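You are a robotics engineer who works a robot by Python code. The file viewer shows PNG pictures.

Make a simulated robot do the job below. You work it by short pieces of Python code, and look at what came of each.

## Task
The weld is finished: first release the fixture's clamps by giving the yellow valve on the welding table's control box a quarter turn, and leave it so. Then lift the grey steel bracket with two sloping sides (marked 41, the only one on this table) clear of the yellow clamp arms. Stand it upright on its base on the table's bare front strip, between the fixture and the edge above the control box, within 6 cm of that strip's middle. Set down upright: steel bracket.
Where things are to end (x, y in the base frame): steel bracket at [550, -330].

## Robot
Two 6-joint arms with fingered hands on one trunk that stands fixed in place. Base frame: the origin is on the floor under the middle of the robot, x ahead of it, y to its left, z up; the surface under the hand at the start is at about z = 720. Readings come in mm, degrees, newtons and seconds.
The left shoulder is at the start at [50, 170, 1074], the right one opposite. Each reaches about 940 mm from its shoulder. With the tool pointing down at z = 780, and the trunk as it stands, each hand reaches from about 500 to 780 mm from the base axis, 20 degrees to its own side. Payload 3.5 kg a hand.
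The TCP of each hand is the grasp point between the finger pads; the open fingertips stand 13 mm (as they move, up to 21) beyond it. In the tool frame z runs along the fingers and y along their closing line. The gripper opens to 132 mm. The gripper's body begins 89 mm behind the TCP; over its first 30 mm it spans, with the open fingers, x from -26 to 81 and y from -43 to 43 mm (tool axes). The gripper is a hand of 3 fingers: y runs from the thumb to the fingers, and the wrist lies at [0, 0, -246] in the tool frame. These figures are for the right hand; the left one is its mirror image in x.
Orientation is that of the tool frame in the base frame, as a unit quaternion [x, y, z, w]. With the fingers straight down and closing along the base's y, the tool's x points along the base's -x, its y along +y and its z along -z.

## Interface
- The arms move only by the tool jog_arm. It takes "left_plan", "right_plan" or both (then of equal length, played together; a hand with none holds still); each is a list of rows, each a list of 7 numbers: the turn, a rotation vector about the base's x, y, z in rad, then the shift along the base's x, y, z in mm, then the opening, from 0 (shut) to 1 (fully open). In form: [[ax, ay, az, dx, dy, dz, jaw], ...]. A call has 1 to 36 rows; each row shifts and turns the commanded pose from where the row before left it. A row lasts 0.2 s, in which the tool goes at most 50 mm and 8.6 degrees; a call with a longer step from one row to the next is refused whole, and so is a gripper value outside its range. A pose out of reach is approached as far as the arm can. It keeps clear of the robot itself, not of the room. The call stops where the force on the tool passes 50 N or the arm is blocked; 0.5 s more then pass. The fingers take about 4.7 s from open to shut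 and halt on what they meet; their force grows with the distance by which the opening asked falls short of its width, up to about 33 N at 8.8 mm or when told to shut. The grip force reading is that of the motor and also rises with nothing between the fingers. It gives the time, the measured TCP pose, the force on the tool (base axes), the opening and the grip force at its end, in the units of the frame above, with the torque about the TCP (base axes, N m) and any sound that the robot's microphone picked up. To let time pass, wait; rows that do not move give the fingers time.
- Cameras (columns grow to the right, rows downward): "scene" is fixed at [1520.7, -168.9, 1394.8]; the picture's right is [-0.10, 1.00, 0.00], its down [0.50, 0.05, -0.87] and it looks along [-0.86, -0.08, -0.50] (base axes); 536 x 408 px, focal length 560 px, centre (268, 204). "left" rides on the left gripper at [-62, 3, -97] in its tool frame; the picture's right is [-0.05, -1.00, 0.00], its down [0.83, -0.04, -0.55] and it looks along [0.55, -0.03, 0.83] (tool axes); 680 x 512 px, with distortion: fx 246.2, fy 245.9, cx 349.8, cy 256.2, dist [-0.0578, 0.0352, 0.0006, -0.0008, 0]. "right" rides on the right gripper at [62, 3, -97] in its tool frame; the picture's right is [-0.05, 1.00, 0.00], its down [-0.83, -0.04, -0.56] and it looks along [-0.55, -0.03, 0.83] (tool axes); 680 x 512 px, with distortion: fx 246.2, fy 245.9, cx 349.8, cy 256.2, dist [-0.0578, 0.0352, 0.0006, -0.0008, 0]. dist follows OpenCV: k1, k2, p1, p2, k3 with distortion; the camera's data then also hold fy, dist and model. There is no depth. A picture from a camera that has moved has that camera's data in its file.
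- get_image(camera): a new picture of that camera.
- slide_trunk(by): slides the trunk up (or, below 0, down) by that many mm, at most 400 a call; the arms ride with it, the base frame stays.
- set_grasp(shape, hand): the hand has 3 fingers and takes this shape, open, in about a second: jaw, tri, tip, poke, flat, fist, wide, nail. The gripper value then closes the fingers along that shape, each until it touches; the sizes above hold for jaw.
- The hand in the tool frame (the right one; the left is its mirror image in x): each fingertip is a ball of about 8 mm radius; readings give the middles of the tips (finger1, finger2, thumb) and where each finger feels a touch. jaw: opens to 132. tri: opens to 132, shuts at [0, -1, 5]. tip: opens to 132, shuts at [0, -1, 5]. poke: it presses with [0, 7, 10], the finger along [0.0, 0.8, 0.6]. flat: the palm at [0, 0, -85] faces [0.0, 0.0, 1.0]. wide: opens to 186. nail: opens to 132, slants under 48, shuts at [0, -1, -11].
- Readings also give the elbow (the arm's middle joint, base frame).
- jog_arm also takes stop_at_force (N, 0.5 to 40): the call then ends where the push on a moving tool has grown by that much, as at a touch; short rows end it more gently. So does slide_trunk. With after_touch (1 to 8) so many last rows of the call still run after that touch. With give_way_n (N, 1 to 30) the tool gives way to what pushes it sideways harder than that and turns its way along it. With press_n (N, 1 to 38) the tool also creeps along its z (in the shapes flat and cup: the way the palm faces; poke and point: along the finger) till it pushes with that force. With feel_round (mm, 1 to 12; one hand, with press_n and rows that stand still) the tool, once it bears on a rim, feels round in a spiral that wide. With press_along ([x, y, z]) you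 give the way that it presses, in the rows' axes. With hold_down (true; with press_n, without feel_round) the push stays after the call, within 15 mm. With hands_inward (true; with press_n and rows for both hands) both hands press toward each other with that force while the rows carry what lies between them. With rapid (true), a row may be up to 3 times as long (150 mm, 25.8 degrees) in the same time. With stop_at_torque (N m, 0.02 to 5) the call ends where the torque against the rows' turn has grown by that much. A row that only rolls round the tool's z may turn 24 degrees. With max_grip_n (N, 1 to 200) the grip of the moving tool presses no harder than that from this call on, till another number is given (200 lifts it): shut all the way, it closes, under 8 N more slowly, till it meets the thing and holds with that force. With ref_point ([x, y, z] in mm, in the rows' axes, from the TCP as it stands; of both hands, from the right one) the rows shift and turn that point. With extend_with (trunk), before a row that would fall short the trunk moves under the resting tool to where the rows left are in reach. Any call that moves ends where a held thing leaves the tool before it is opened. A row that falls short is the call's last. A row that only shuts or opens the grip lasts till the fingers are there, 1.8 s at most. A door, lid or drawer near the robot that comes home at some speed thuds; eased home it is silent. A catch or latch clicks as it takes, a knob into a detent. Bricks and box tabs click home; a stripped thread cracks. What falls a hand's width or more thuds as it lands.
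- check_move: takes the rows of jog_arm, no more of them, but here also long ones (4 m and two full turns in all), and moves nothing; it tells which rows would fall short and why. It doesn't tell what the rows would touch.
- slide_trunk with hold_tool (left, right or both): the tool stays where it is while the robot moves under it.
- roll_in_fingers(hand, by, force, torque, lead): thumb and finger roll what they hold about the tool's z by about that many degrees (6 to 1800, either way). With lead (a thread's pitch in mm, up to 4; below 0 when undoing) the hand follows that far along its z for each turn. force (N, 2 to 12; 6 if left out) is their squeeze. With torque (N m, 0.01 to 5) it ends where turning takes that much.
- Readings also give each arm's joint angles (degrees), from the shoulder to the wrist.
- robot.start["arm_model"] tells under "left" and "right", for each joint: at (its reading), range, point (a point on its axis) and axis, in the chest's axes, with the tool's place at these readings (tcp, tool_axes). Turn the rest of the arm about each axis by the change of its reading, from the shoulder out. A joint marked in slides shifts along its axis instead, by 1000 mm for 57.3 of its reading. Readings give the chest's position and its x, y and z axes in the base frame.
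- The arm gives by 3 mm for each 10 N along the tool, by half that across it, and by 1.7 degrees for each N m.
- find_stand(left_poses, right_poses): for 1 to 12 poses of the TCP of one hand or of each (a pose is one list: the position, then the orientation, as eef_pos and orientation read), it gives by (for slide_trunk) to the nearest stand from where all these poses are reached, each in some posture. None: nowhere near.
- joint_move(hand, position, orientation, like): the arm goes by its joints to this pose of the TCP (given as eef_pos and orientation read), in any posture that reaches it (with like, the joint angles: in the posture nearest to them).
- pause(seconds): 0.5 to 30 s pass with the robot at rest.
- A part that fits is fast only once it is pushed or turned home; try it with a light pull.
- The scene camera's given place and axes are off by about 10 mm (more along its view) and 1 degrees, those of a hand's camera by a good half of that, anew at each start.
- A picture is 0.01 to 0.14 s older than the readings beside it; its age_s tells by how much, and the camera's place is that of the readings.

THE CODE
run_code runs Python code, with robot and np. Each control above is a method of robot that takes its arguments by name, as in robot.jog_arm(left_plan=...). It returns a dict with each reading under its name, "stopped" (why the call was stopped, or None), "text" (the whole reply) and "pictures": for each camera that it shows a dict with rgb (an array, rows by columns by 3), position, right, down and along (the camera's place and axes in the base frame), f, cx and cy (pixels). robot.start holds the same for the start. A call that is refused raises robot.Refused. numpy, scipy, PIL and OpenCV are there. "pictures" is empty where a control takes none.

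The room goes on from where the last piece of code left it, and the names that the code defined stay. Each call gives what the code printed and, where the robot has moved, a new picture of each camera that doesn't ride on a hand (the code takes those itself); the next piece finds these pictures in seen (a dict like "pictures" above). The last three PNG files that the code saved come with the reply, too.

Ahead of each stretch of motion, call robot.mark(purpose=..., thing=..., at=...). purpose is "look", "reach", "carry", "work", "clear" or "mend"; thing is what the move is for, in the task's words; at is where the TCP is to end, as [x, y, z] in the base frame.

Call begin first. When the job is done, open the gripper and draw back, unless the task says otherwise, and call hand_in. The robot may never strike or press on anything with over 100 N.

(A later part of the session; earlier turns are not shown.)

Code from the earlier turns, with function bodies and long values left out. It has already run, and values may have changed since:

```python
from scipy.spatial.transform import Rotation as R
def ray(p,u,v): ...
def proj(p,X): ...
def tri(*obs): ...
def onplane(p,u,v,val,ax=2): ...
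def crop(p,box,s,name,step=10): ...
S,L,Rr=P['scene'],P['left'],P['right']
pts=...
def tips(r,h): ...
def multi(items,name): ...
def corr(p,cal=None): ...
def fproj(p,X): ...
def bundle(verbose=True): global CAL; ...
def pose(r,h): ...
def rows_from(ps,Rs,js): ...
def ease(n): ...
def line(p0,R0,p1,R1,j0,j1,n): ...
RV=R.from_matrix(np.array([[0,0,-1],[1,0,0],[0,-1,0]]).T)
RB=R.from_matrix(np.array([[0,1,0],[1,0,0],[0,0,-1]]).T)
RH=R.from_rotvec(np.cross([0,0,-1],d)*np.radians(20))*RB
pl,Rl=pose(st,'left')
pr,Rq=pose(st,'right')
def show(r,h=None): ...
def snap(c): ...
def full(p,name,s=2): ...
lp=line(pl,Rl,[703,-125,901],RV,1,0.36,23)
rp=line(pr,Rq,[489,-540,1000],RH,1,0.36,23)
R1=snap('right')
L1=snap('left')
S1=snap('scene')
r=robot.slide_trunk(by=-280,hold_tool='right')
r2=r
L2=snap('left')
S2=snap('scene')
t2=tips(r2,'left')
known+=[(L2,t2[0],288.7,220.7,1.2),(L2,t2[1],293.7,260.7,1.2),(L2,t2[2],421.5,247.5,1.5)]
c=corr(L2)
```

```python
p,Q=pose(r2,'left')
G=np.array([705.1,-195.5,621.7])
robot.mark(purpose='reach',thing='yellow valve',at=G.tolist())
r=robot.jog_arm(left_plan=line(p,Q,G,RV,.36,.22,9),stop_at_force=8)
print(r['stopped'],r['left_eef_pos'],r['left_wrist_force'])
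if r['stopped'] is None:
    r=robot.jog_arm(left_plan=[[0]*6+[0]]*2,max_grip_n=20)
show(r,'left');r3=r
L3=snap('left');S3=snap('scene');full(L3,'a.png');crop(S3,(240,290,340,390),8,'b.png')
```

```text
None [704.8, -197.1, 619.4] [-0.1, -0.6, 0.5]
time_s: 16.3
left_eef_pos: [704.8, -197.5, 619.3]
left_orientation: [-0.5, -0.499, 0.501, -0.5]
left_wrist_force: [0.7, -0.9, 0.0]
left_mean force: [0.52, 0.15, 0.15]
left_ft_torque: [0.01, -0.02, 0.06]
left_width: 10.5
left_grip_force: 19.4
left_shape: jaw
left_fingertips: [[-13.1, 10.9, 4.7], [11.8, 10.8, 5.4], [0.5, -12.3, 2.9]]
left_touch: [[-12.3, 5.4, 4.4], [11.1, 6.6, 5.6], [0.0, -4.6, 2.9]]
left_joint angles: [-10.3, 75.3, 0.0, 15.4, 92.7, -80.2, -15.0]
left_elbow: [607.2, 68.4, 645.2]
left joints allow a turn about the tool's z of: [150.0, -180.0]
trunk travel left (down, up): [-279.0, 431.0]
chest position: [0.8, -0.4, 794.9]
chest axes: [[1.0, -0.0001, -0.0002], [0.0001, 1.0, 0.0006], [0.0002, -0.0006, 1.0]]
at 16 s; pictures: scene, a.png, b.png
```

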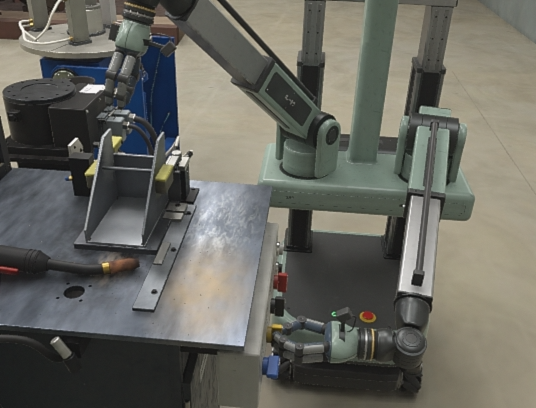

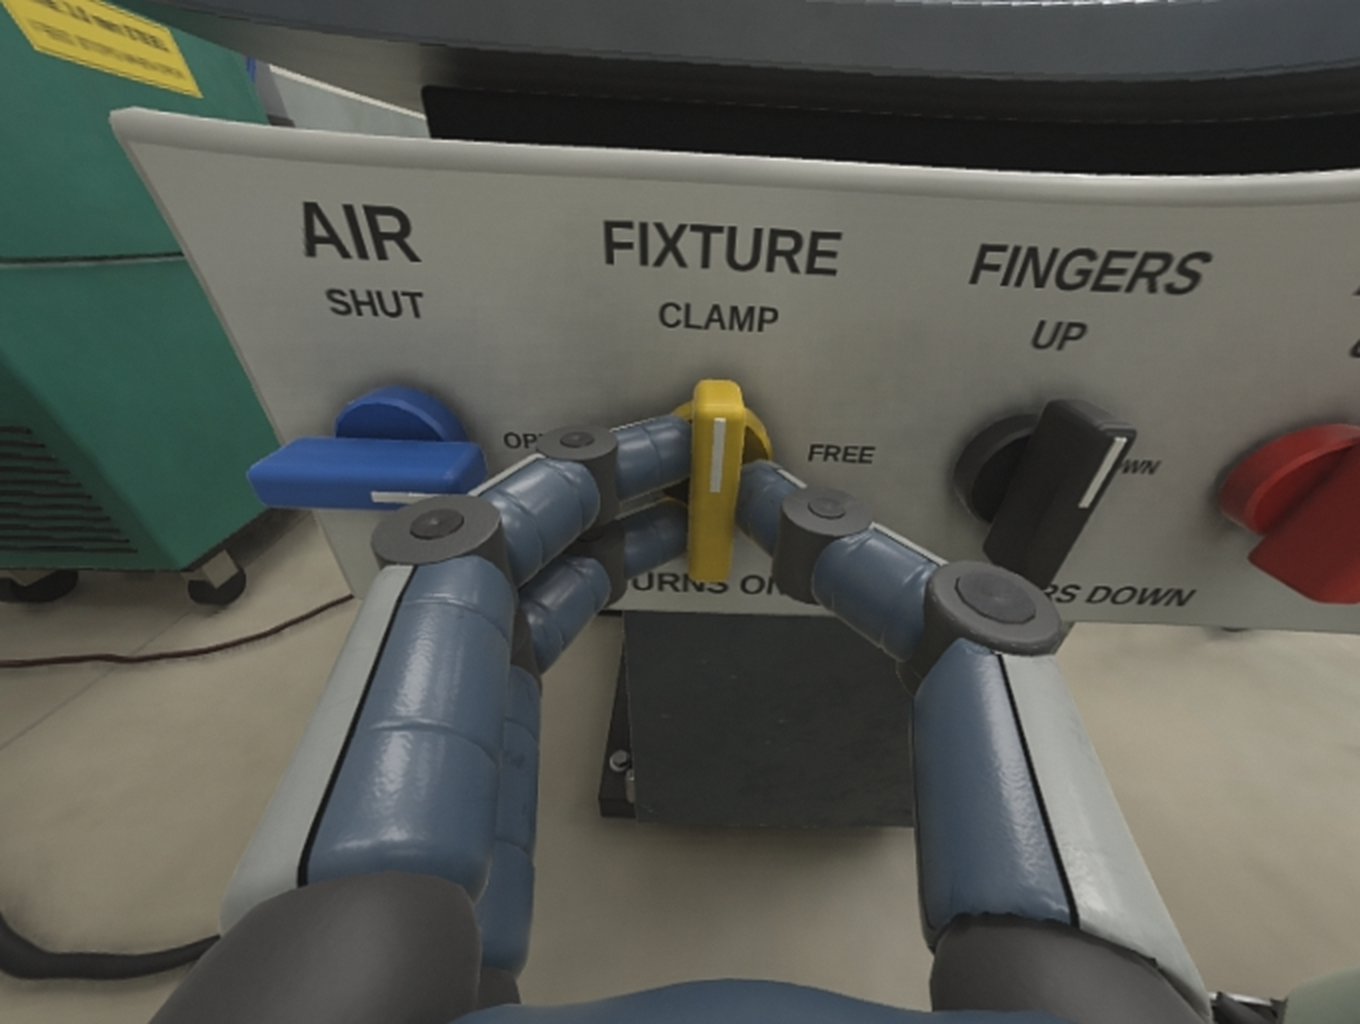

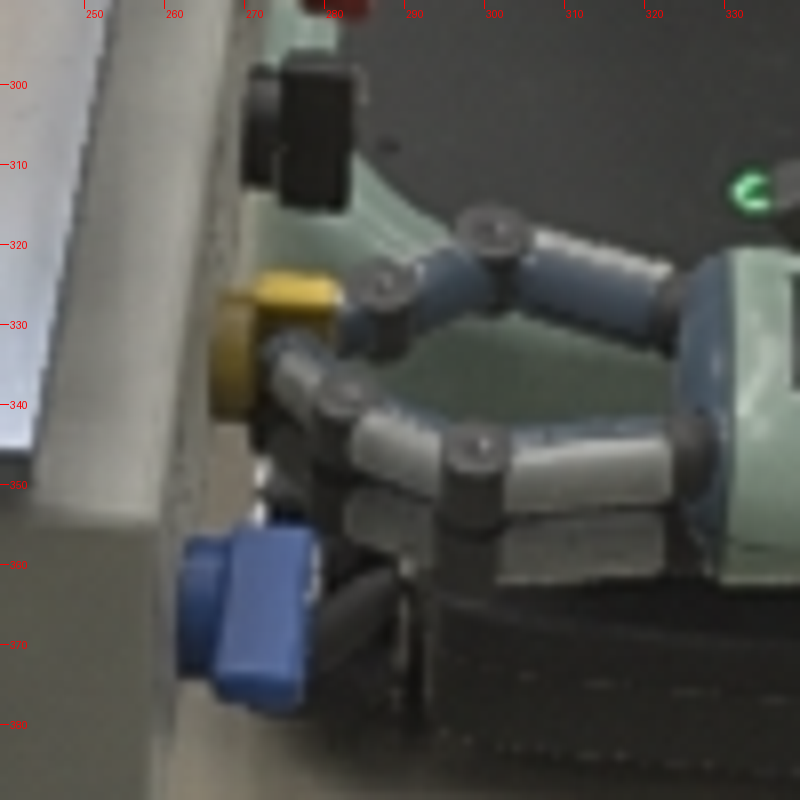

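```python
s=np.diff(ease(16))*np.radians(90)
robot.mark(purpose='work',thing='yellow valve',at=[707.5,-197.5,621.4])
r=robot.jog_arm(left_plan=[[0,-float(a),0,0,0,0,0] for a in s],ref_point=[0.3,0,2.4],stop_at_torque=0.7,max_grip_n=30)
show(r);r4=r
L4=snap('left');S4=snap('scene');R4=snap('right');full(L4,'a.png');full(R4,'b.png');full(S4,'c.png')
```

```text
time_s: 20.0
left_eef_pos: [707.5, -196.2, 622.3]
left_orientation: [0.709, -0.002, 0.0, 0.705]
left_wrist_force: [-3.2, -1.2, 0.1]
left_ft_torque: [-0.03, -0.01, -0.01]
left_width: 10.0
left_grip_force: 30.0
left_shape: jaw
left_fingertips: [[-13.1, 10.9, 4.7], [11.1, 9.7, 4.3], [-0.2, -11.4, 3.4]]
left_touch: [[-12.1, 5.4, 3.8], [10.5, 5.5, 5.0], [0.3, -5.9, 3.0]]
left_joint angles: [-10.3, 75.6, 0.0, 15.5, 92.2, -80.1, -104.8]
left_elbow: [609.7, 69.4, 648.4]
right_eef_pos: [490.0, -538.4, 1000.8]
right_orientation: [0.698, 0.695, 0.015, 0.172]
right_wrist_force: [0.1, -0.9, -0.4]
right_ft_torque: [-0.01, 0.02, 0.01]
right_width: 47.5
right_grip_force: 0.1
right_shape: jaw
right_fingertips: [[12.1, 31.9, 5.0], [-11.9, 32.5, 5.3], [0.1, -32.1, 4.0]]
right_joint angles: [39.9, 131.8, 0.0, 13.6, 0.0, -111.9, -39.8]
right_elbow: [367.3, -436.0, 1169.1]
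left joints allow a turn about the tool's z of: [60.0, -270.0]
trunk travel left (down, up): [-279.0, 431.0]
chest position: [0.6, -0.4, 794.8]
chest axes: [[1.0, 0.0, 0.0], [0.0, 1.0, 0.0006], [0.0, -0.0006, 1.0]]
heard: click
at 20 s; pictures: scene, a.png, b.png, c.png
```

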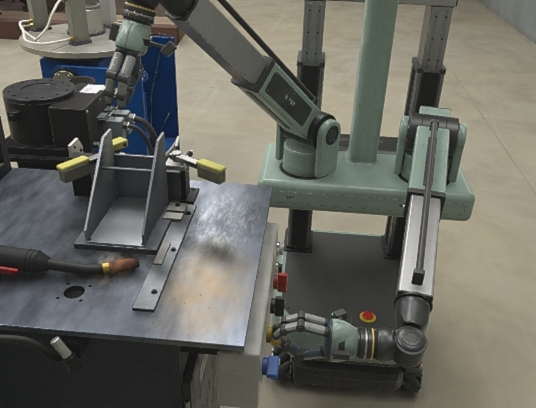

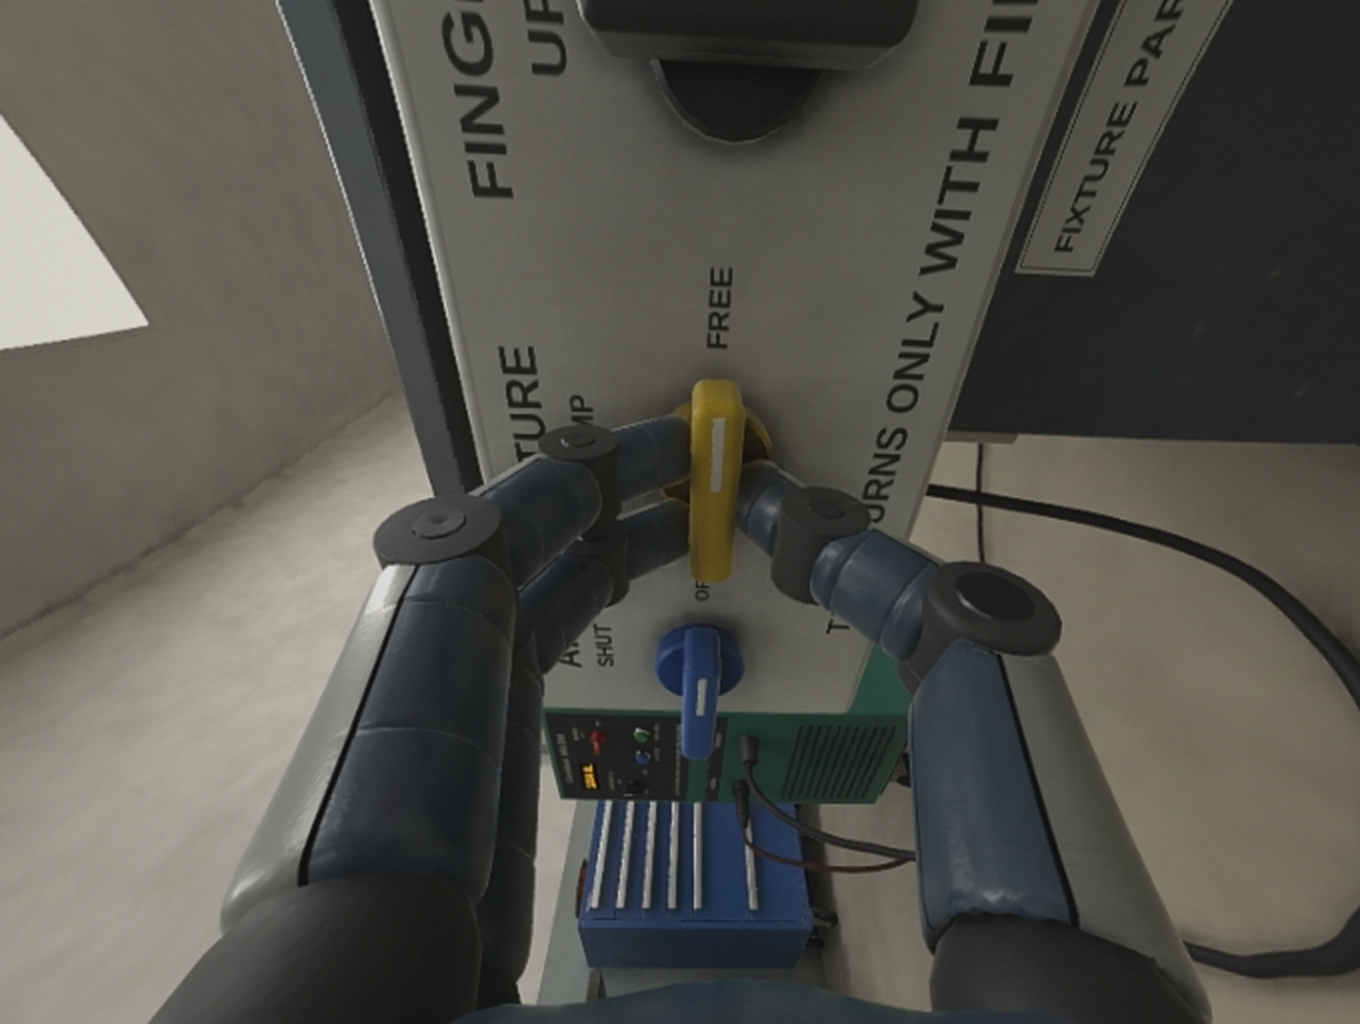

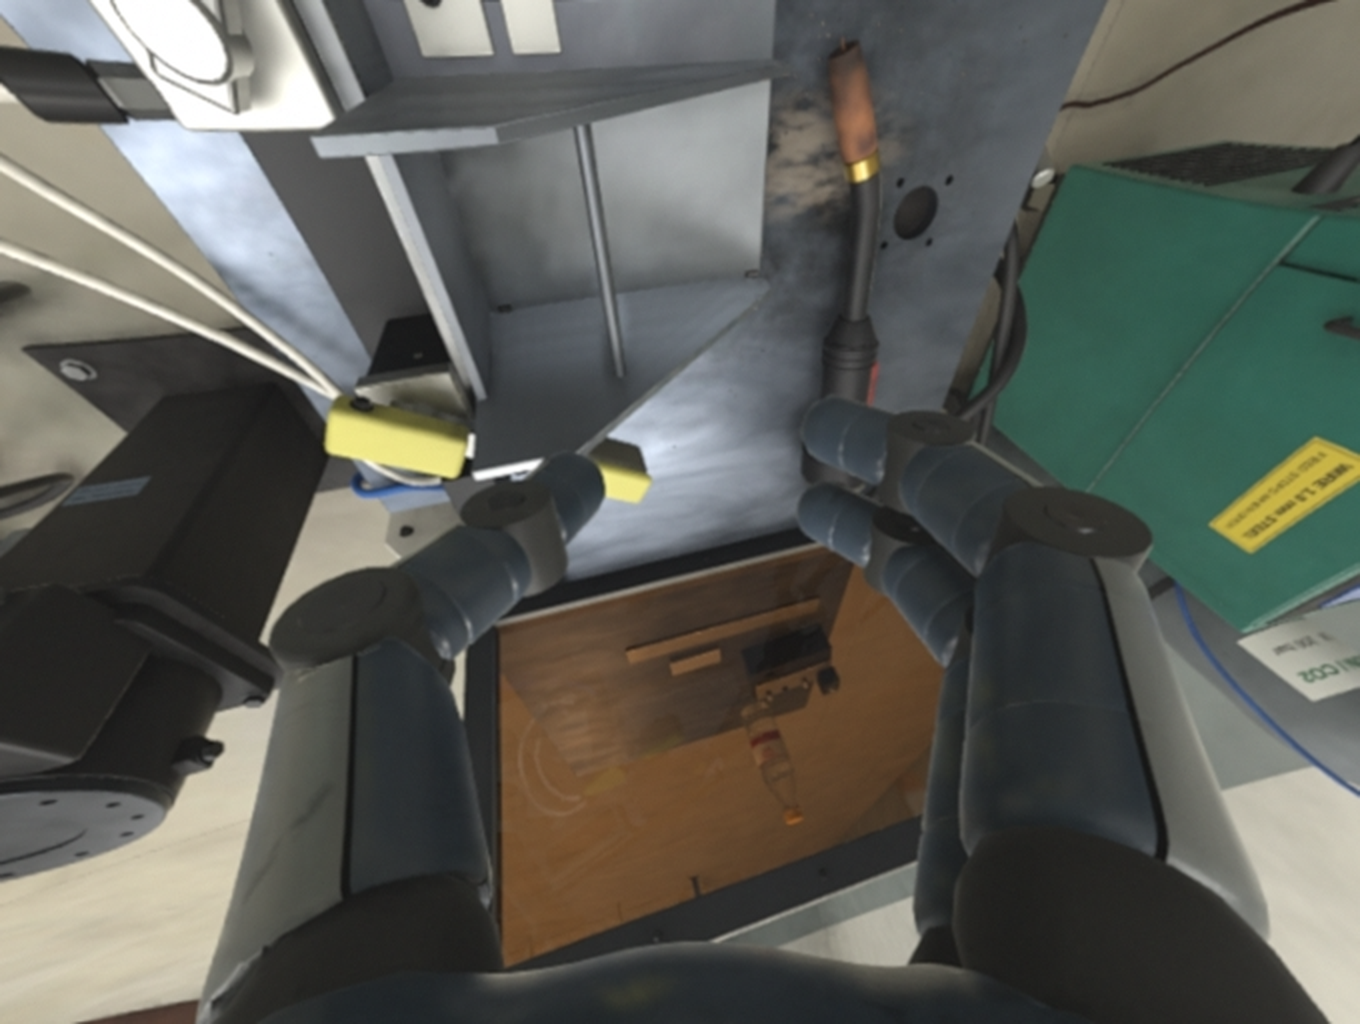

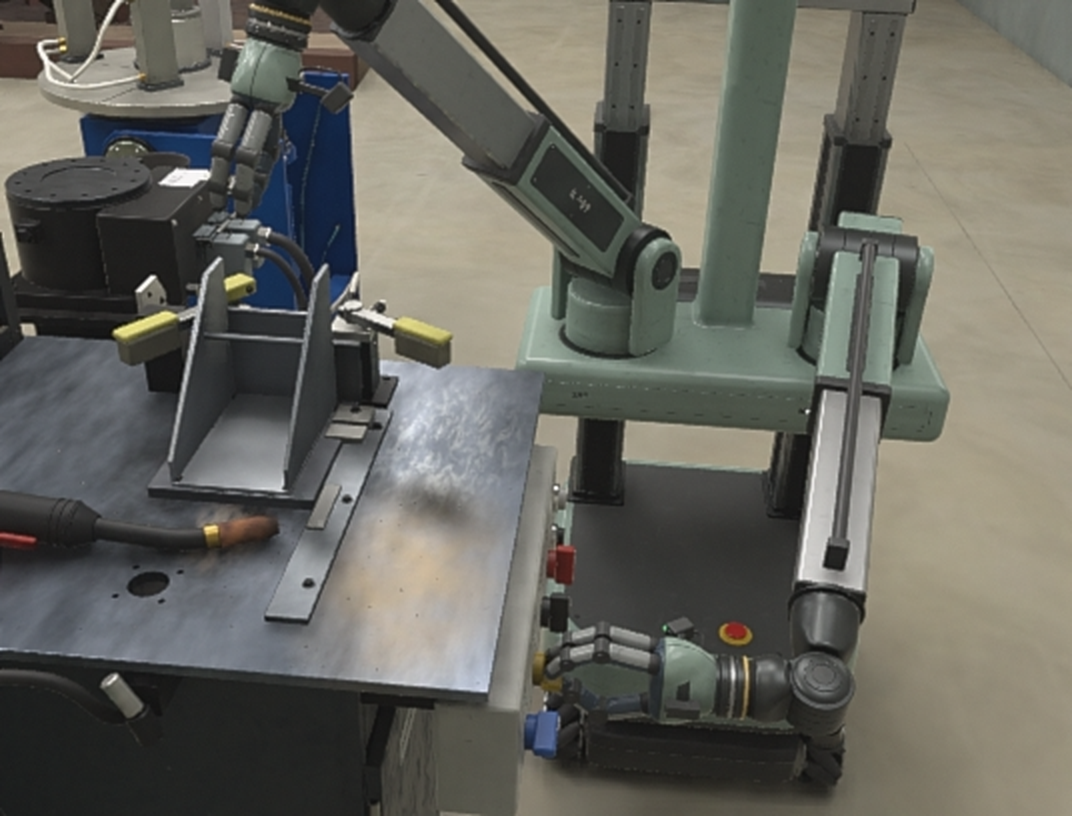

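```python
def sm(t): t=np.clip(t,0,1);return t*t*(3-2*t)
p,Q=pose(r4,'left');E=np.array([630,-90,622.])
n=22;t=np.linspace(0,1,n+1)
ps=[p+(E-p)*np.array([sm((a-.25)/.75),0.35*sm(a/.4)+0.65*sm(a),sm(a)]) for a in t]
rv=(RV*Q.inv()).as_rotvec()
Rs=[R.from_rotvec(rv*sm((a-.25)/.75))*Q for a in t]
js=[.25+.75*np.clip((a-.2)/.8,0,1) for a in t]
lp=[[0]*6+[.25]]+rows_from(ps,Rs,js)
print(np.array(ps)[4:9].round(0),np.degrees(np.linalg.norm(np.array(lp)[:,:3],axis=1)).max())
robot.mark(purpose='clear',thing='yellow valve',at=E.tolist())
r=robot.jog_arm(left_plan=lp)
show(r,'left');r5=r
L5=snap('left');full(L5,'a.png')
```

```text
[[ 708. -174.  622.]
 [ 708. -165.  622.]
 [ 707. -155.  622.]
 [ 706. -147.  622.]
 [ 703. -139.  622.]] 8.179042439839936
time_s: 25.9
left_eef_pos: [630.5, -89.8, 621.9]
left_orientation: [0.498, 0.503, -0.5, 0.499]
left_wrist_force: [0.9, -0.8, -0.2]
left_ft_torque: [-0.04, -0.01, 0.0]
left_width: 132.0
left_grip_force: 0.1
left_shape: jaw
left_fingertips: [[-12.8, 74.4, 5.8], [11.7, 74.2, 4.9], [-0.5, -74.6, 3.9]]
left_joint angles: [-1.2, 73.5, 0.0, 10.6, 90.3, -88.6, -16.1]
left_elbow: [532.9, 162.6, 651.9]
left joints allow a turn about the tool's z of: [150.0, -180.0]
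trunk travel left (down, up): [-279.0, 431.0]
chest position: [0.7, -0.2, 794.9]
chest axes: [[1.0, 0.0, -0.0001], [0.0, 1.0, 0.0004], [0.0001, -0.0004, 1.0]]
at 26 s; pictures: scene, a.png
```

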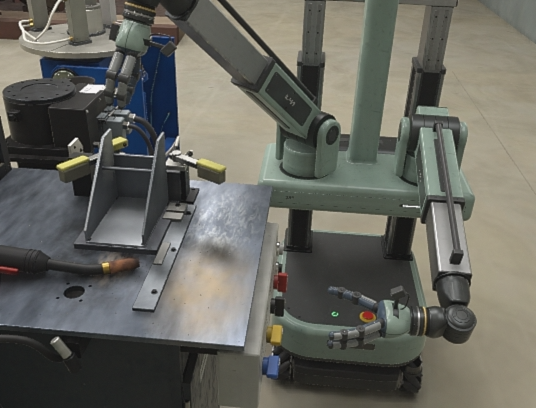

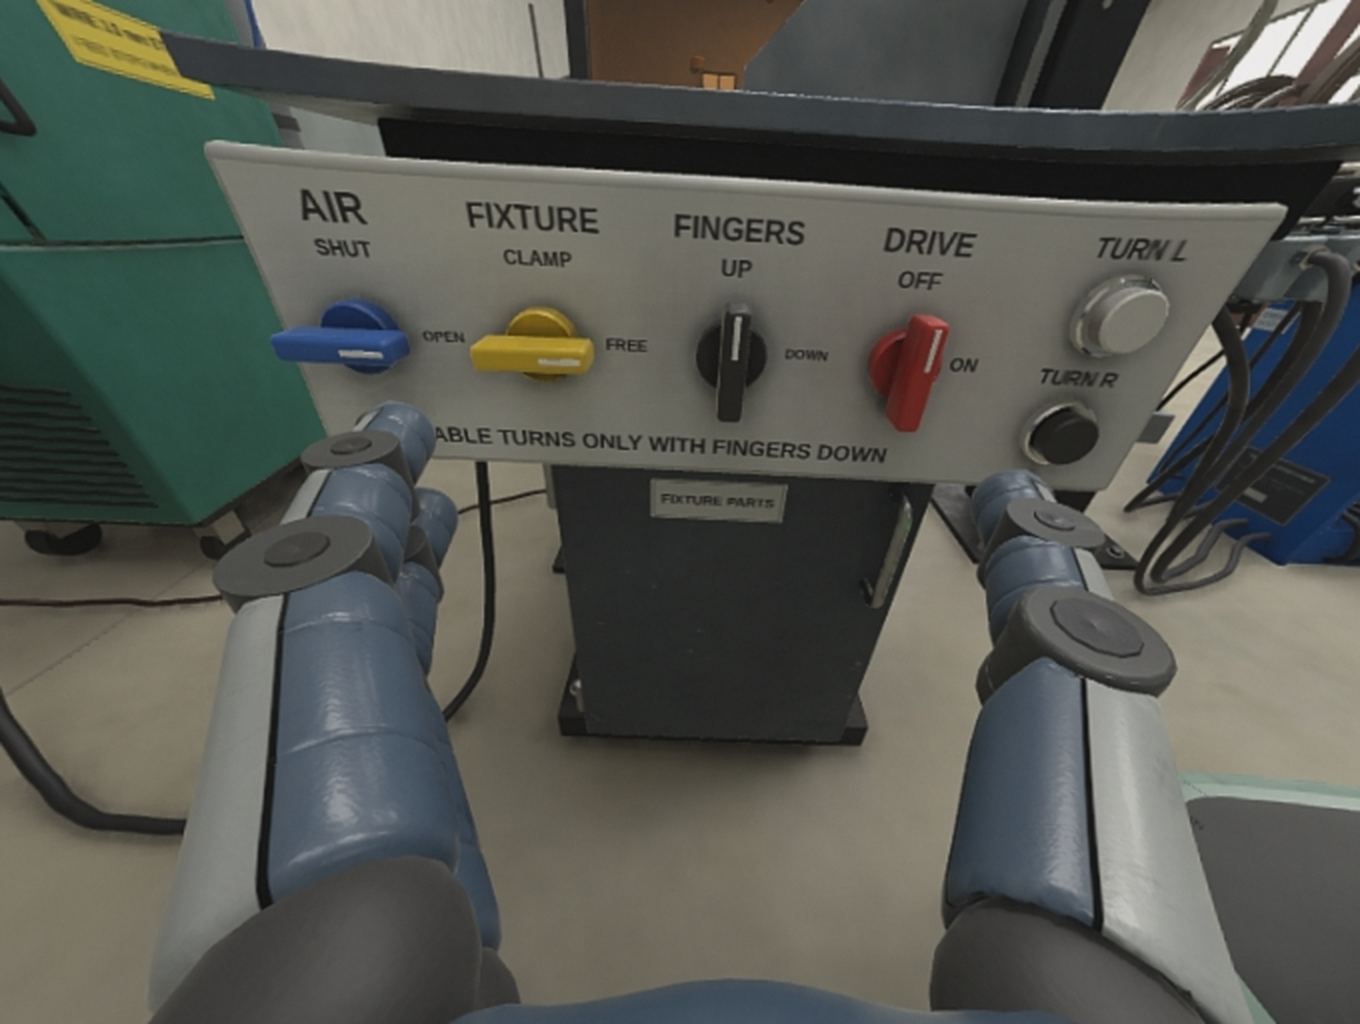

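```python
robot.mark(purpose='reach',thing='steel bracket',at=[490,-539,1001])
r=robot.slide_trunk(by=240,hold_tool='right')
show(r);r6=r
R6=snap('right');L6=snap('left');S6=snap('scene')
crop(R6,(140,10,410,250),5,'a.png');crop(L6,(300,70,560,270),5,'b.png');crop(S6,(40,90,240,230),7,'c.png')
```

```text
time_s: 30.1
left_eef_pos: [630.4, -90.4, 862.9]
left_orientation: [0.499, 0.502, -0.501, 0.498]
left_wrist_force: [-1.5, 0.0, -0.1]
left_ft_torque: [-0.01, -0.02, 0.01]
left_width: 132.0
left_grip_force: 0.1
left_shape: jaw
left_fingertips: [[-12.8, 74.4, 5.8], [11.7, 74.2, 4.9], [-0.5, -74.6, 3.9]]
left_joint angles: [-1.3, 73.7, 0.0, 10.5, 90.3, -88.6, -15.9]
left_elbow: [532.5, 157.6, 891.1]
right_eef_pos: [490.6, -537.0, 1001.7]
right_orientation: [0.697, 0.696, 0.015, 0.171]
right_wrist_force: [-0.3, 0.2, 0.1]
right_ft_torque: [-0.01, -0.01, -0.02]
right_width: 47.5
right_grip_force: 0.1
right_shape: jaw
right_fingertips: [[12.1, 31.9, 5.0], [-11.9, 32.5, 5.3], [0.1, -32.1, 4.0]]
right_joint angles: [39.9, 112.3, 0.0, 6.2, 0.0, -92.4, -39.8]
right_elbow: [349.9, -420.9, 1195.0]
trunk travel left (down, up): [-519.0, 191.0]
chest position: [-0.2, -0.6, 1031.9]
chest axes: [[1.0, 0.0, -0.0001], [0.0, 1.0, 0.0004], [0.0001, -0.0004, 1.0]]
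at 30 s; pictures: scene, a.png, b.png, c.png
```

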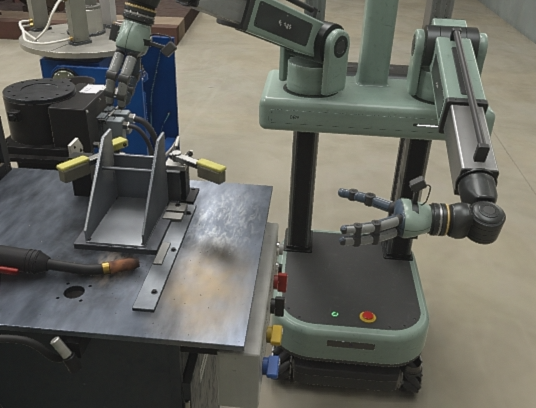

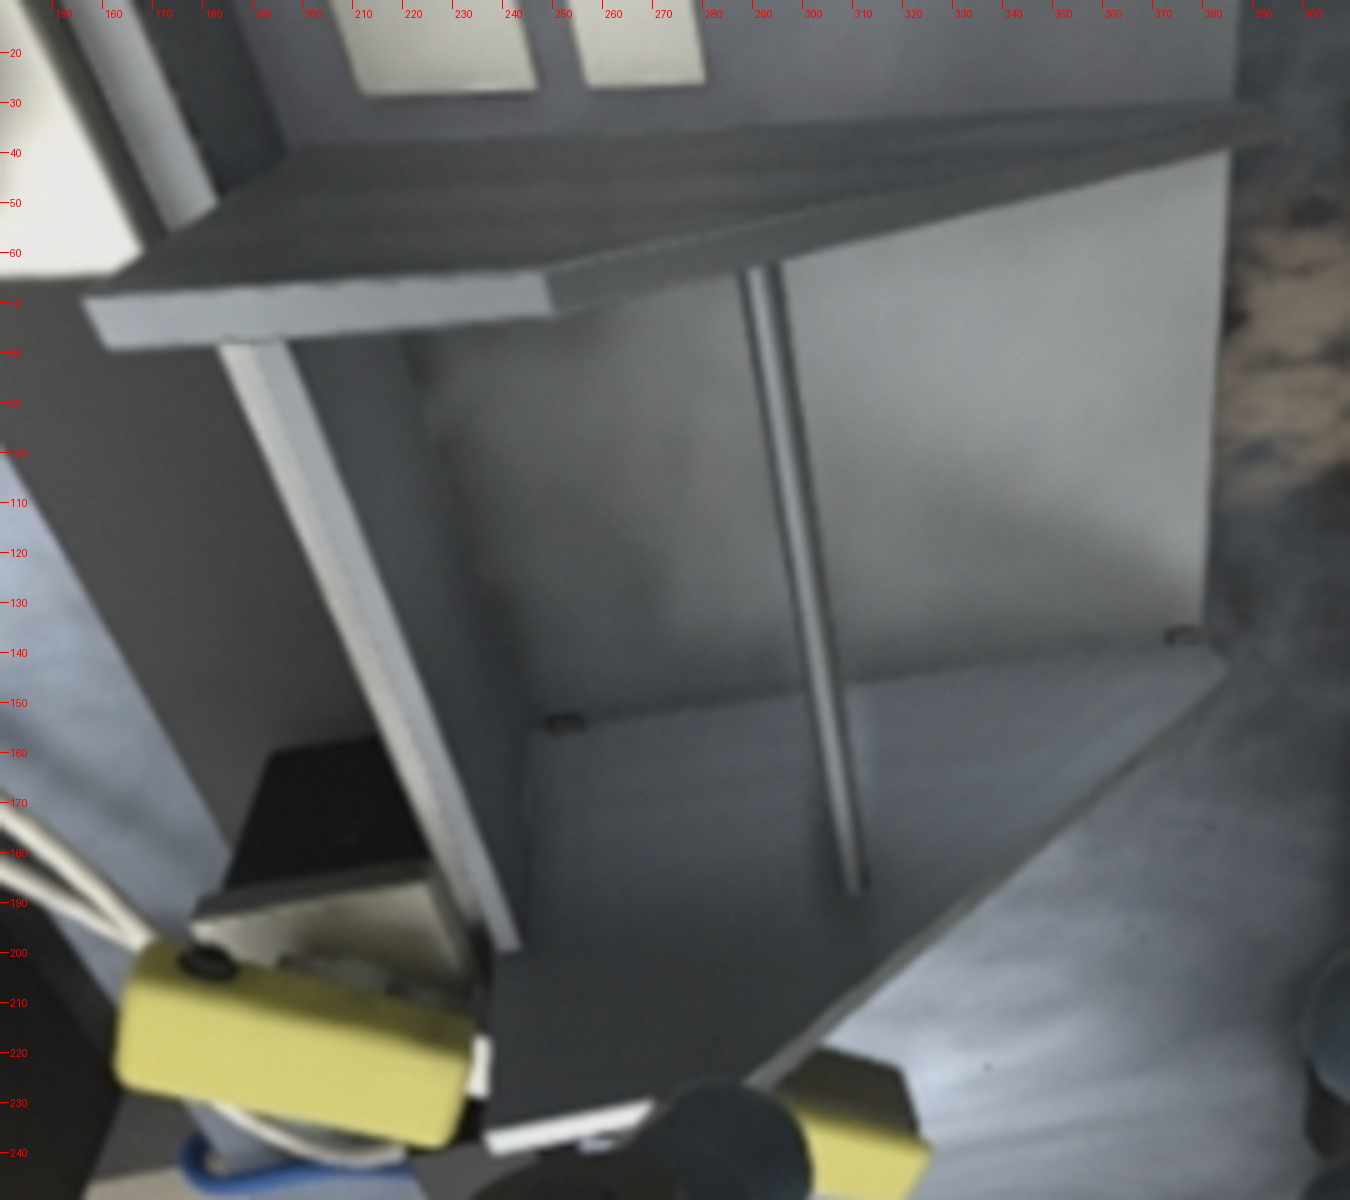

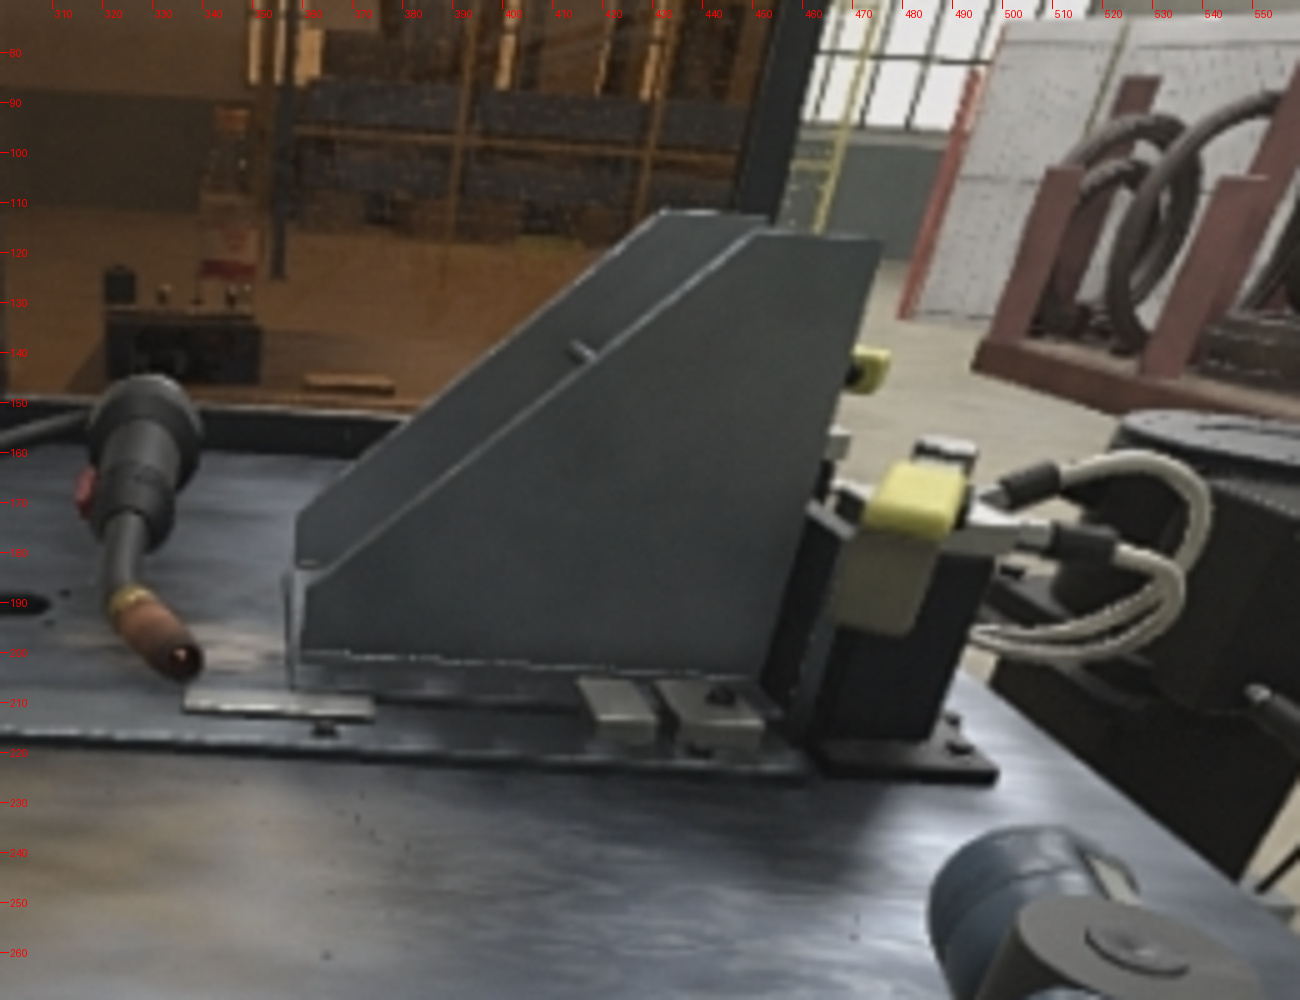

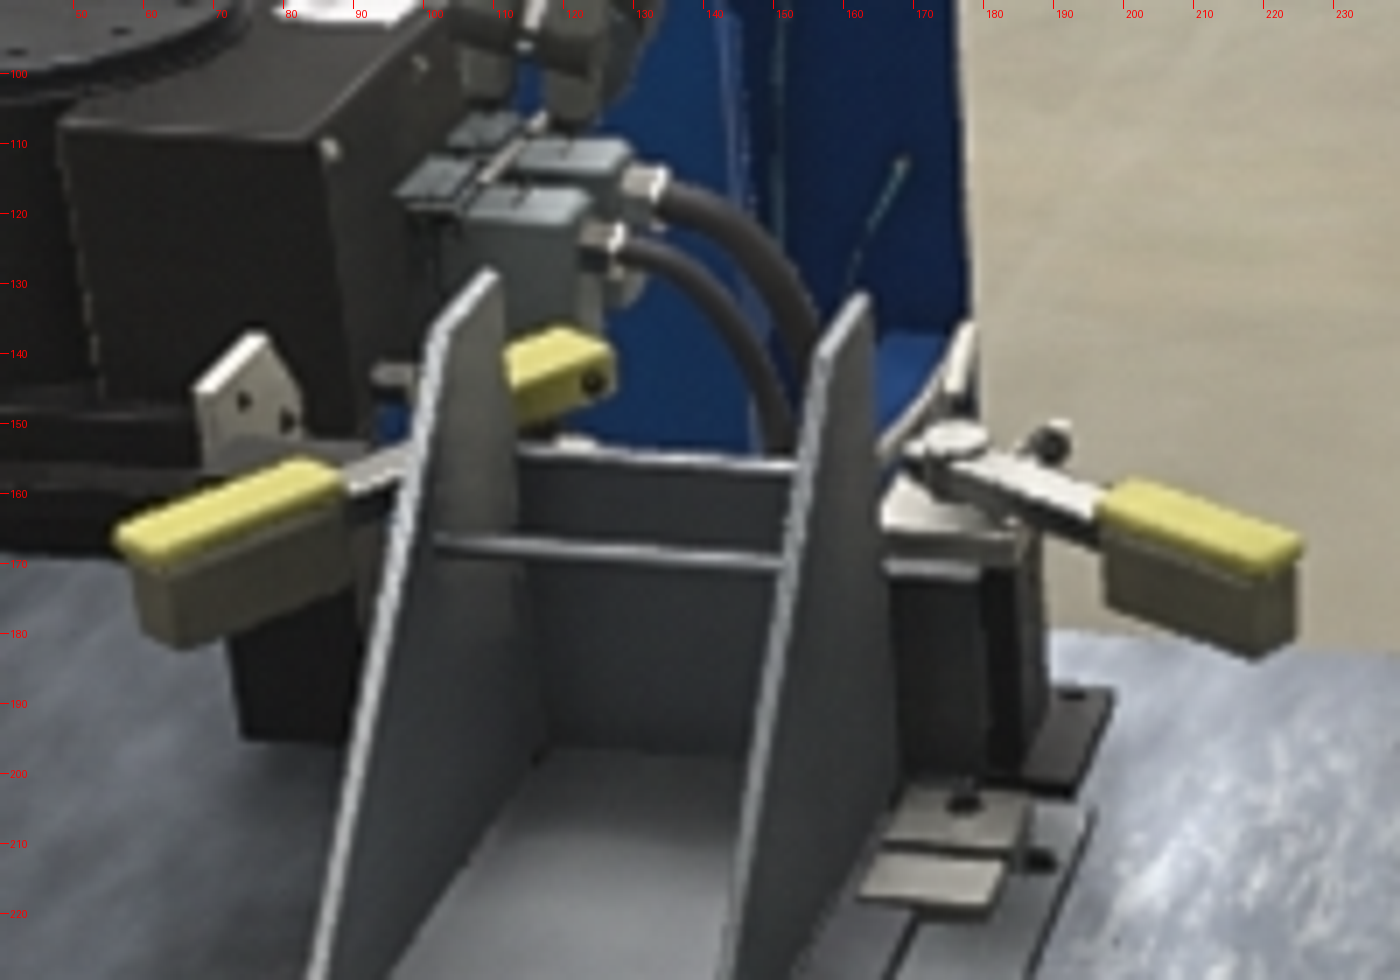

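```python
pts['br+y back top']+=[(R6,158.5,74.3),(L6,475.3,117.4),(L1,518.5,147.7)]
pts['br+y front top']+=[(R6,249.3,68.2),(L6,450.7,115.6),(L1,493.3,146.7)]
pts['br-y back top']+=[(R6,237.3,238.3),(L6,453.3,112.7),(L1,487.3,138.2)]
pts['br-y front top']+=[(L6,432,111.5),(L1,466,137)]
pts['rod-y']+=[(R6,310.7,188),(L6,414.3,139),(L1,446.7,163.5)]
pts['backwall top -y']+=[(R6,241,199.3)]
pts['base front -y']+=[(R6,380,138)]
pts['base front +y']+=[(L6,359.5,200),(L1,395.3,228)]
pts['screw mid']+=[(L6,364.5,215),(L1,402,246)]
pts['screw block']+=[(L6,443.7,208),(L1,481,237)]
pts['screw front']+=[(L1,330.7,242)]
pts['arm tip top +x']=[(S6,219,168.5),(L6,472,171.5)]
pts['arm tip top +y']=[(S6,225.5,167),(L6,487,172.5)]
pts['arm tip bot +x']=[(S6,218.7,183.7),(L6,466,194.3)]
XX=bundle()
c=corr(R6)
z=XX['rod-y'][2]
print('rod',onplane(c,287.3,63.5,z),onplane(c,296.3,62,z),onplane(c,310.7,188,z))
z=XX['br+y back top'][2]
print('top',[onplane(c,*q,z) for q in [(156,69),(161,79.5),(248,64),(250.3,72.3),(236.5,236.3),(238,240.3)]])
z=XX['backwall top -y'][2]
print('back',[onplane(c,*q,z) for q in [(183,78.5),(197,77.7),(238.3,199.5),(243.7,199)]])
cl=corr(L6)
print('side',[onplane(cl,*q,-478.5,1) for q in [(359.5,200),(361,187.5),(451,116.3),(475.8,118),(451,205)]])
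print('strip edge',[onplane(cl,*q,718) for q in [(305,218),(455,226)]])
```

```text
[[-0.25  1.22 -1.38  3.11  9.53  8.43]
 [ 0.05 -0.31  0.32 -3.3   0.7  -1.09]
 [-0.38  0.19 -0.   -0.43  2.24 -0.85]]
screw mid [ 600.2 -422.8  729. ] [0.3, 0.9, 0.2, 1.1, 1.0]
screw back [ 454.2 -422.8  728.2] [0.3, 0.2, 0.1]
screw block [ 439.8 -450.9  740.2] [0.6, 0.7, 0.6, 1.3, 0.1]
screw front [ 735.5 -425.1  728.5] [0.1, 0.4, 0.3]
corner +x [ 840.9 -247.2  718. ] [0.0, 0.0]
corner -x [ 281.2 -247.   719.1] [0.5, 0.4]
bar1 [ 653.9 -433.   730. ] [0.2, 0.1, 0.2]
bar2 [ 654.4 -450.8  730.8] [0.7, 0.7, 0.3]
bar3 [ 581.1 -432.8  732.1] [0.5, 0.2, 0.4]
yel top [ 703.2 -191.4  642.8] [0.3, 0.3, 0.3]
red top [ 539.2 -191.5  642.8] [0.2, 0.6, 0.5]
blk top [ 619.  -191.4  642.4] [0.2, 0.4, 0.4]
br+y back top [ 413.7 -481.2  902.9] [0.4, 0.3, 0.2, 0.7, 0.2]
br+y front top [ 459.3 -481.1  903. ] [0.6, 0.3, 0.1, 0.1, 0.7]
br-y back top [ 413.9 -597.2  903.2] [0.7, 0.3, 0.2, 0.7, 0.5]
br-y front top [ 459.4 -598.7  902.9] [0.4, 0.1, 0.3, 0.6]
rod-y [ 488.1 -595.9  846.3] [0.3, 0.5, 0.6, 0.3, 0.4]
backwall top -y [ 416.1 -595.7  844.2] [0.2, 0.2, 0.2]
base front -y [ 608.5 -595.8  737.5] [0.0, 1.5, 0.9]
base front +y [ 608.  -479.3  737.1] [0.5, 0.2, 0.9, 0.4]
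clamp+y front [ 513.8 -453.9  838.9] [1.1, 0.7, 0.5]
box corner -x [ 400.9 -225.5  685.3] [0.5, 0.3, 0.8]
mark top [ 705.1 -191.3  643.2] [0.0, 0.0]
mark bot [ 705.  -189.9  626.3] [0.0, 0.0]
blade bot [ 704.9 -191.2  599. ] [0.2, 0.0, 0.3]
FREE [ 668.5 -222.   621.3] [0.3, 0.2, 0.4]
CLAMP [ 705.2 -222.   656.5] [0.6, 0.1, 0.6]
OPEN [ 753.3 -222.   621.6] [0.3, 0.1, 0.3]
arm tip top +x [ 455.7 -351.4  841.1] [1.5, 0.6]
arm tip top +y [ 440.4 -339.4  842.8] [0.5, 0.3]
arm tip bot +x [ 453.6 -352.6  806. ] [0.3, 0.2]
[[-0.5, -0.6], [-0.1, -0.5], [0.7, -0.4], [-0.3, 0.4], [-1.2, 0.3], [-1.9, 3.4], [-2.1, 2.1], [-0.7, -0.9], [-0.4, 0.9], [-0.1, 0.4], [0.6, -1.2], [1.1, -0.5], [2.7, -1.7]]
rod [ 484.6 -487.7  846.3] [ 491.5 -487.2  846.3] [ 488.  -595.1  846.3]
top [array([ 413.7, -479.1,  902.9]), array([ 413.5, -483.4,  902.9]), array([ 459.2, -479.2,  902.9]), array([ 459.2, -482.9,  902.9]), array([ 413.8, -595.3,  902.9]), array([ 413.5, -599.9,  902.9])]
back [array([ 409.7, -492.3,  844.2]), array([ 418.9, -492.4,  844.2]), array([ 413.4, -595.2,  844.2]), array([ 418.6, -595.7,  844.2])]
side [array([ 608.1, -478.5,  739.4]), array([ 607. , -478.5,  765.9]), array([ 459.3, -478.5,  902.2]), array([ 414.9, -478.5,  902.3]), array([ 414.7, -478.5,  739.6])]
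strip edge [array([ 713.2, -425.1,  718. ]), array([ 420.1, -423. ,  718. ])]
at 30 s; pictures: none, as the robot has not moved
```

```python
p=np.array([489.5,-539,1000.5]);G=np.array([488,-539.5,844.])
n=14;t=np.linspace(0,1,n+1);rv=(RB*RH.inv()).as_rotvec()
rp=rows_from([p+(G-p)*sm(a) for a in t],[R.from_rotvec(rv*sm(a/.6))*RH for a in t],np.linspace(.36,.28,n+1))
ck=robot.check_move(right_plan=rp+[[0,0,0,0,0,170,0],[0,0,0,70,210,0,0],[0,0,0,0,0,-190,0]])['text'];print(ck)
if ck.startswith('every'):
    robot.mark(purpose='reach',thing='steel bracket',at=G.tolist())
    r=robot.jog_arm(right_plan=rp)
    show(r,'right');r7=r
    R7=snap('right');L7=snap('left');S7=snap('scene')
    full(R7,'a.png');crop(S7,(40,70,240,260),5,'b.png')
    c=corr(R7);print([fproj(c,[488,y,846.3]).round(1) for y in (-500,-540,-590)])
```

```text
every row is in reach
right fingertips at the last pose, as now bent (base frame): [[590.0, -317.0, 820.0], [590.0, -341.0, 820.0], [526.0, -329.0, 821.0]]
time_s: 33.3
right_eef_pos: [488.2, -537.6, 844.8]
right_orientation: [0.708, 0.707, -0.001, 0.002]
right_wrist_force: [0.2, 0.2, 0.3]
right_ft_torque: [0.03, -0.02, 0.01]
right_width: 36.0
right_grip_force: 0.1
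right_shape: jaw
right_fingertips: [[11.7, 26.4, 4.6], [-12.6, 27.1, 5.4], [0.5, -27.3, 4.2]]
right_joint angles: [40.0, 95.9, 0.0, 8.9, -0.1, -95.7, -40.0]
right_elbow: [411.4, -473.1, 1082.3]
right joints allow a turn about the tool's z of: [210.0, -130.0]
trunk travel left (down, up): [-519.0, 191.0]
chest position: [-0.1, -0.6, 1031.9]
chest axes: [[1.0, 0.0, -0.0001], [0.0, 1.0, 0.0005], [0.0001, -0.0005, 1.0]]
[array([346.4, 158.6]), array([351.5, 246.7]), array([355.7, 318.7])]
at 33 s; pictures: scene, a.png, b.png
```

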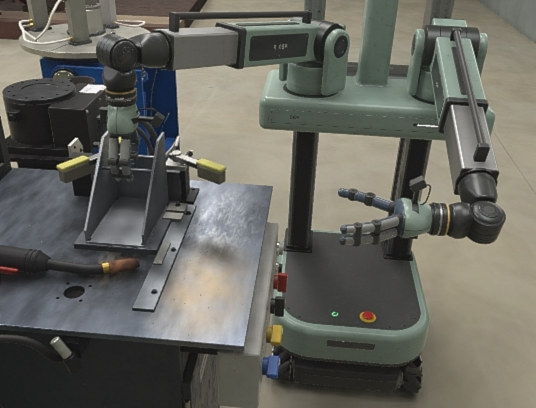

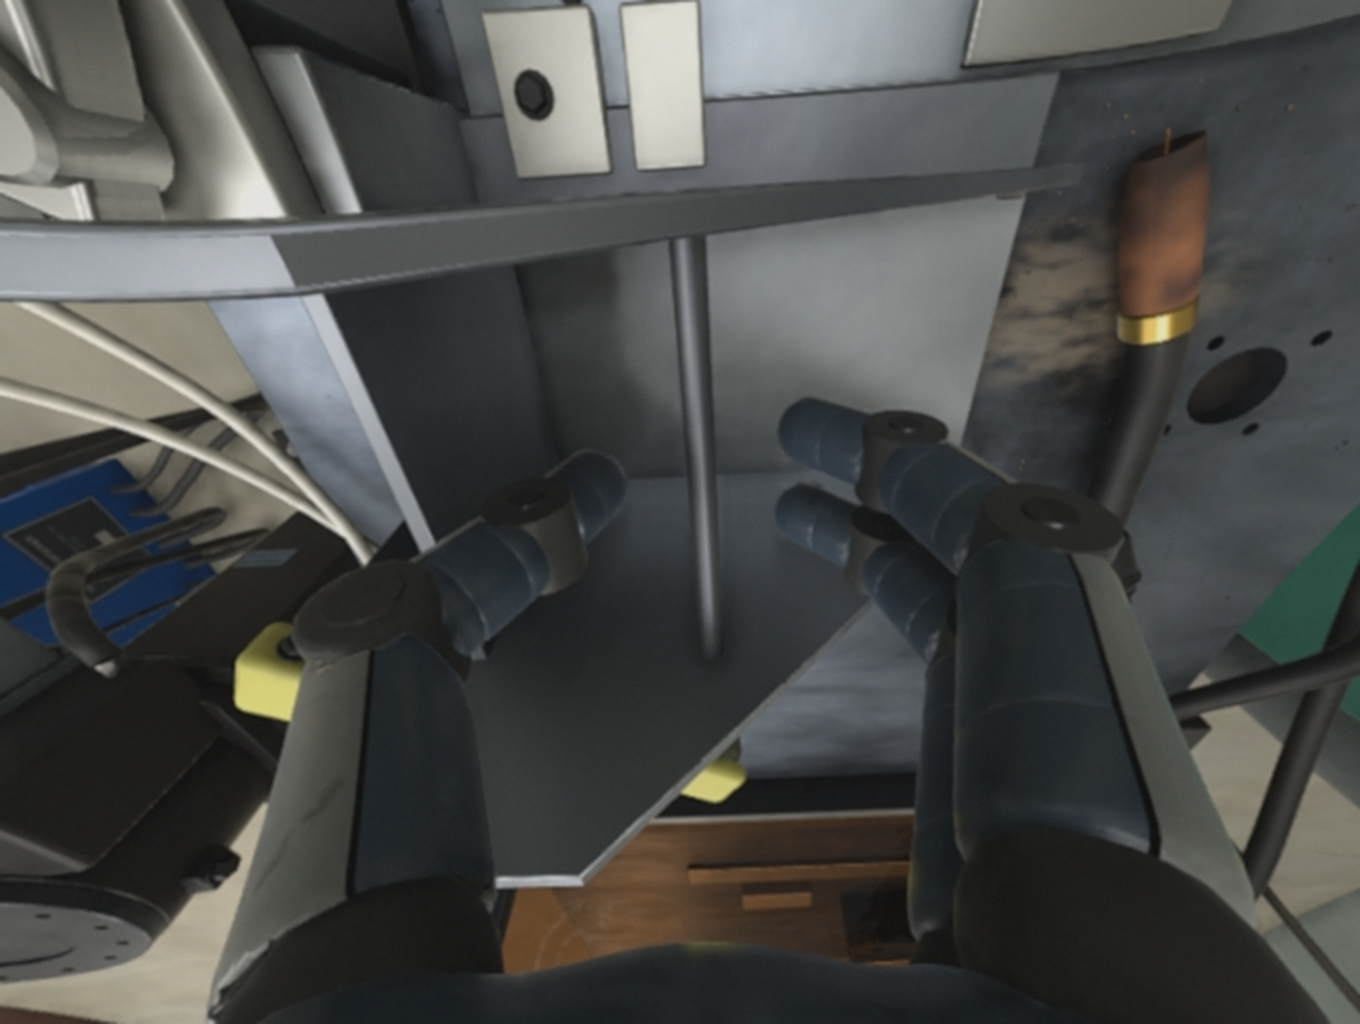

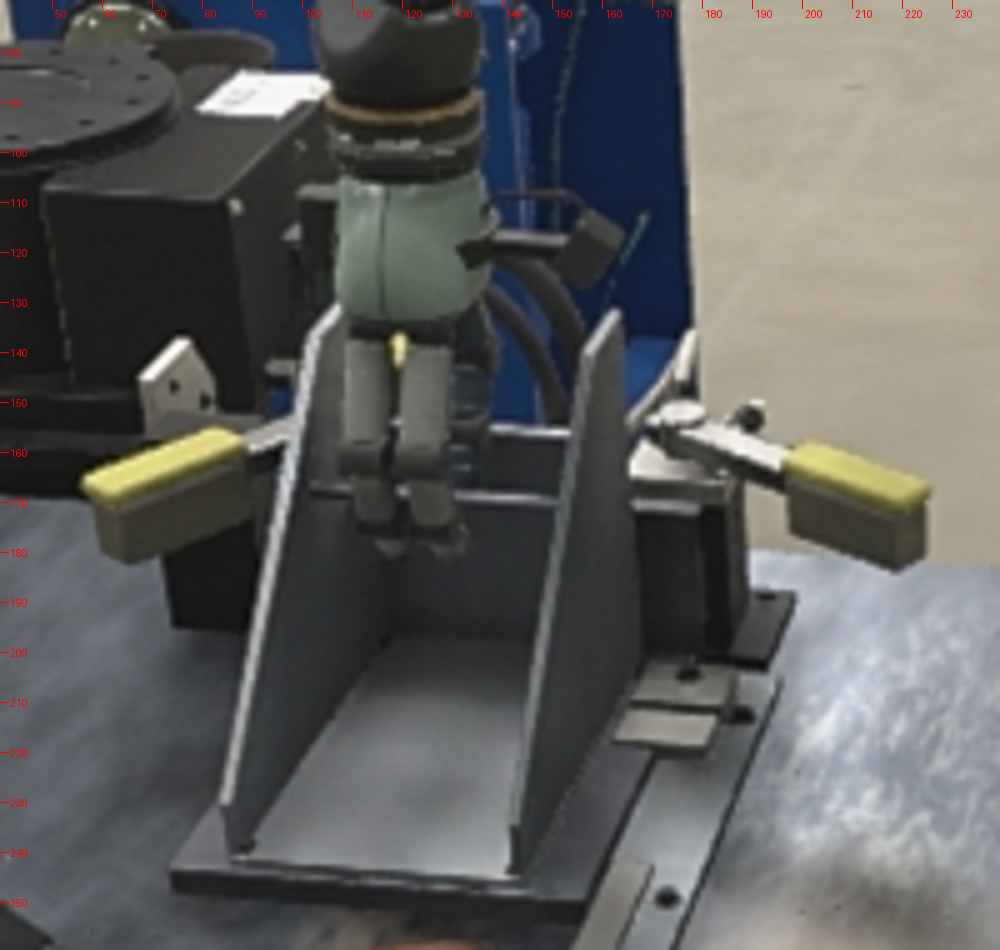

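```python
robot.mark(purpose='reach',thing='steel bracket',at=[488,-539.4,843.3])
r=robot.jog_arm(right_plan=[[0,0,0,0,-1.8,-1.5,.22],[0]*7,[0]*7,[0]*7])
show(r,'right');r8=r
R8=snap('right');full(R8,'a.png')
```

```text
time_s: 35.7
right_eef_pos: [487.8, -541.6, 839.4]
right_orientation: [0.708, 0.706, -0.001, -0.002]
right_wrist_force: [-2.7, 1.8, -6.0]
right_mean force: [-3.11, 0.45, -3.2]
right_ft_torque: [0.03, -0.02, -0.03]
right_width: 0.0
right_grip_force: 32.9
right_shape: jaw
right_fingertips: [[11.8, 2.0, 2.6], [-11.8, 1.9, 3.2], [0.8, -4.1, 2.4]]
right_touch: [-, -, [-0.3, -1.2, -3.3]]
right_joint angles: [40.2, 95.4, 0.0, 8.9, -0.1, -95.5, -40.1]
right_elbow: [414.4, -479.1, 1075.8]
right joints allow a turn about the tool's z of: [210.0, -130.0]
trunk travel left (down, up): [-519.0, 191.0]
chest position: [0.1, -1.1, 1031.8]
chest axes: [[1.0, 0.0, -0.0004], [0.0, 1.0, 0.001], [0.0004, -0.001, 1.0]]
at 36 s; pictures: scene, a.png
```

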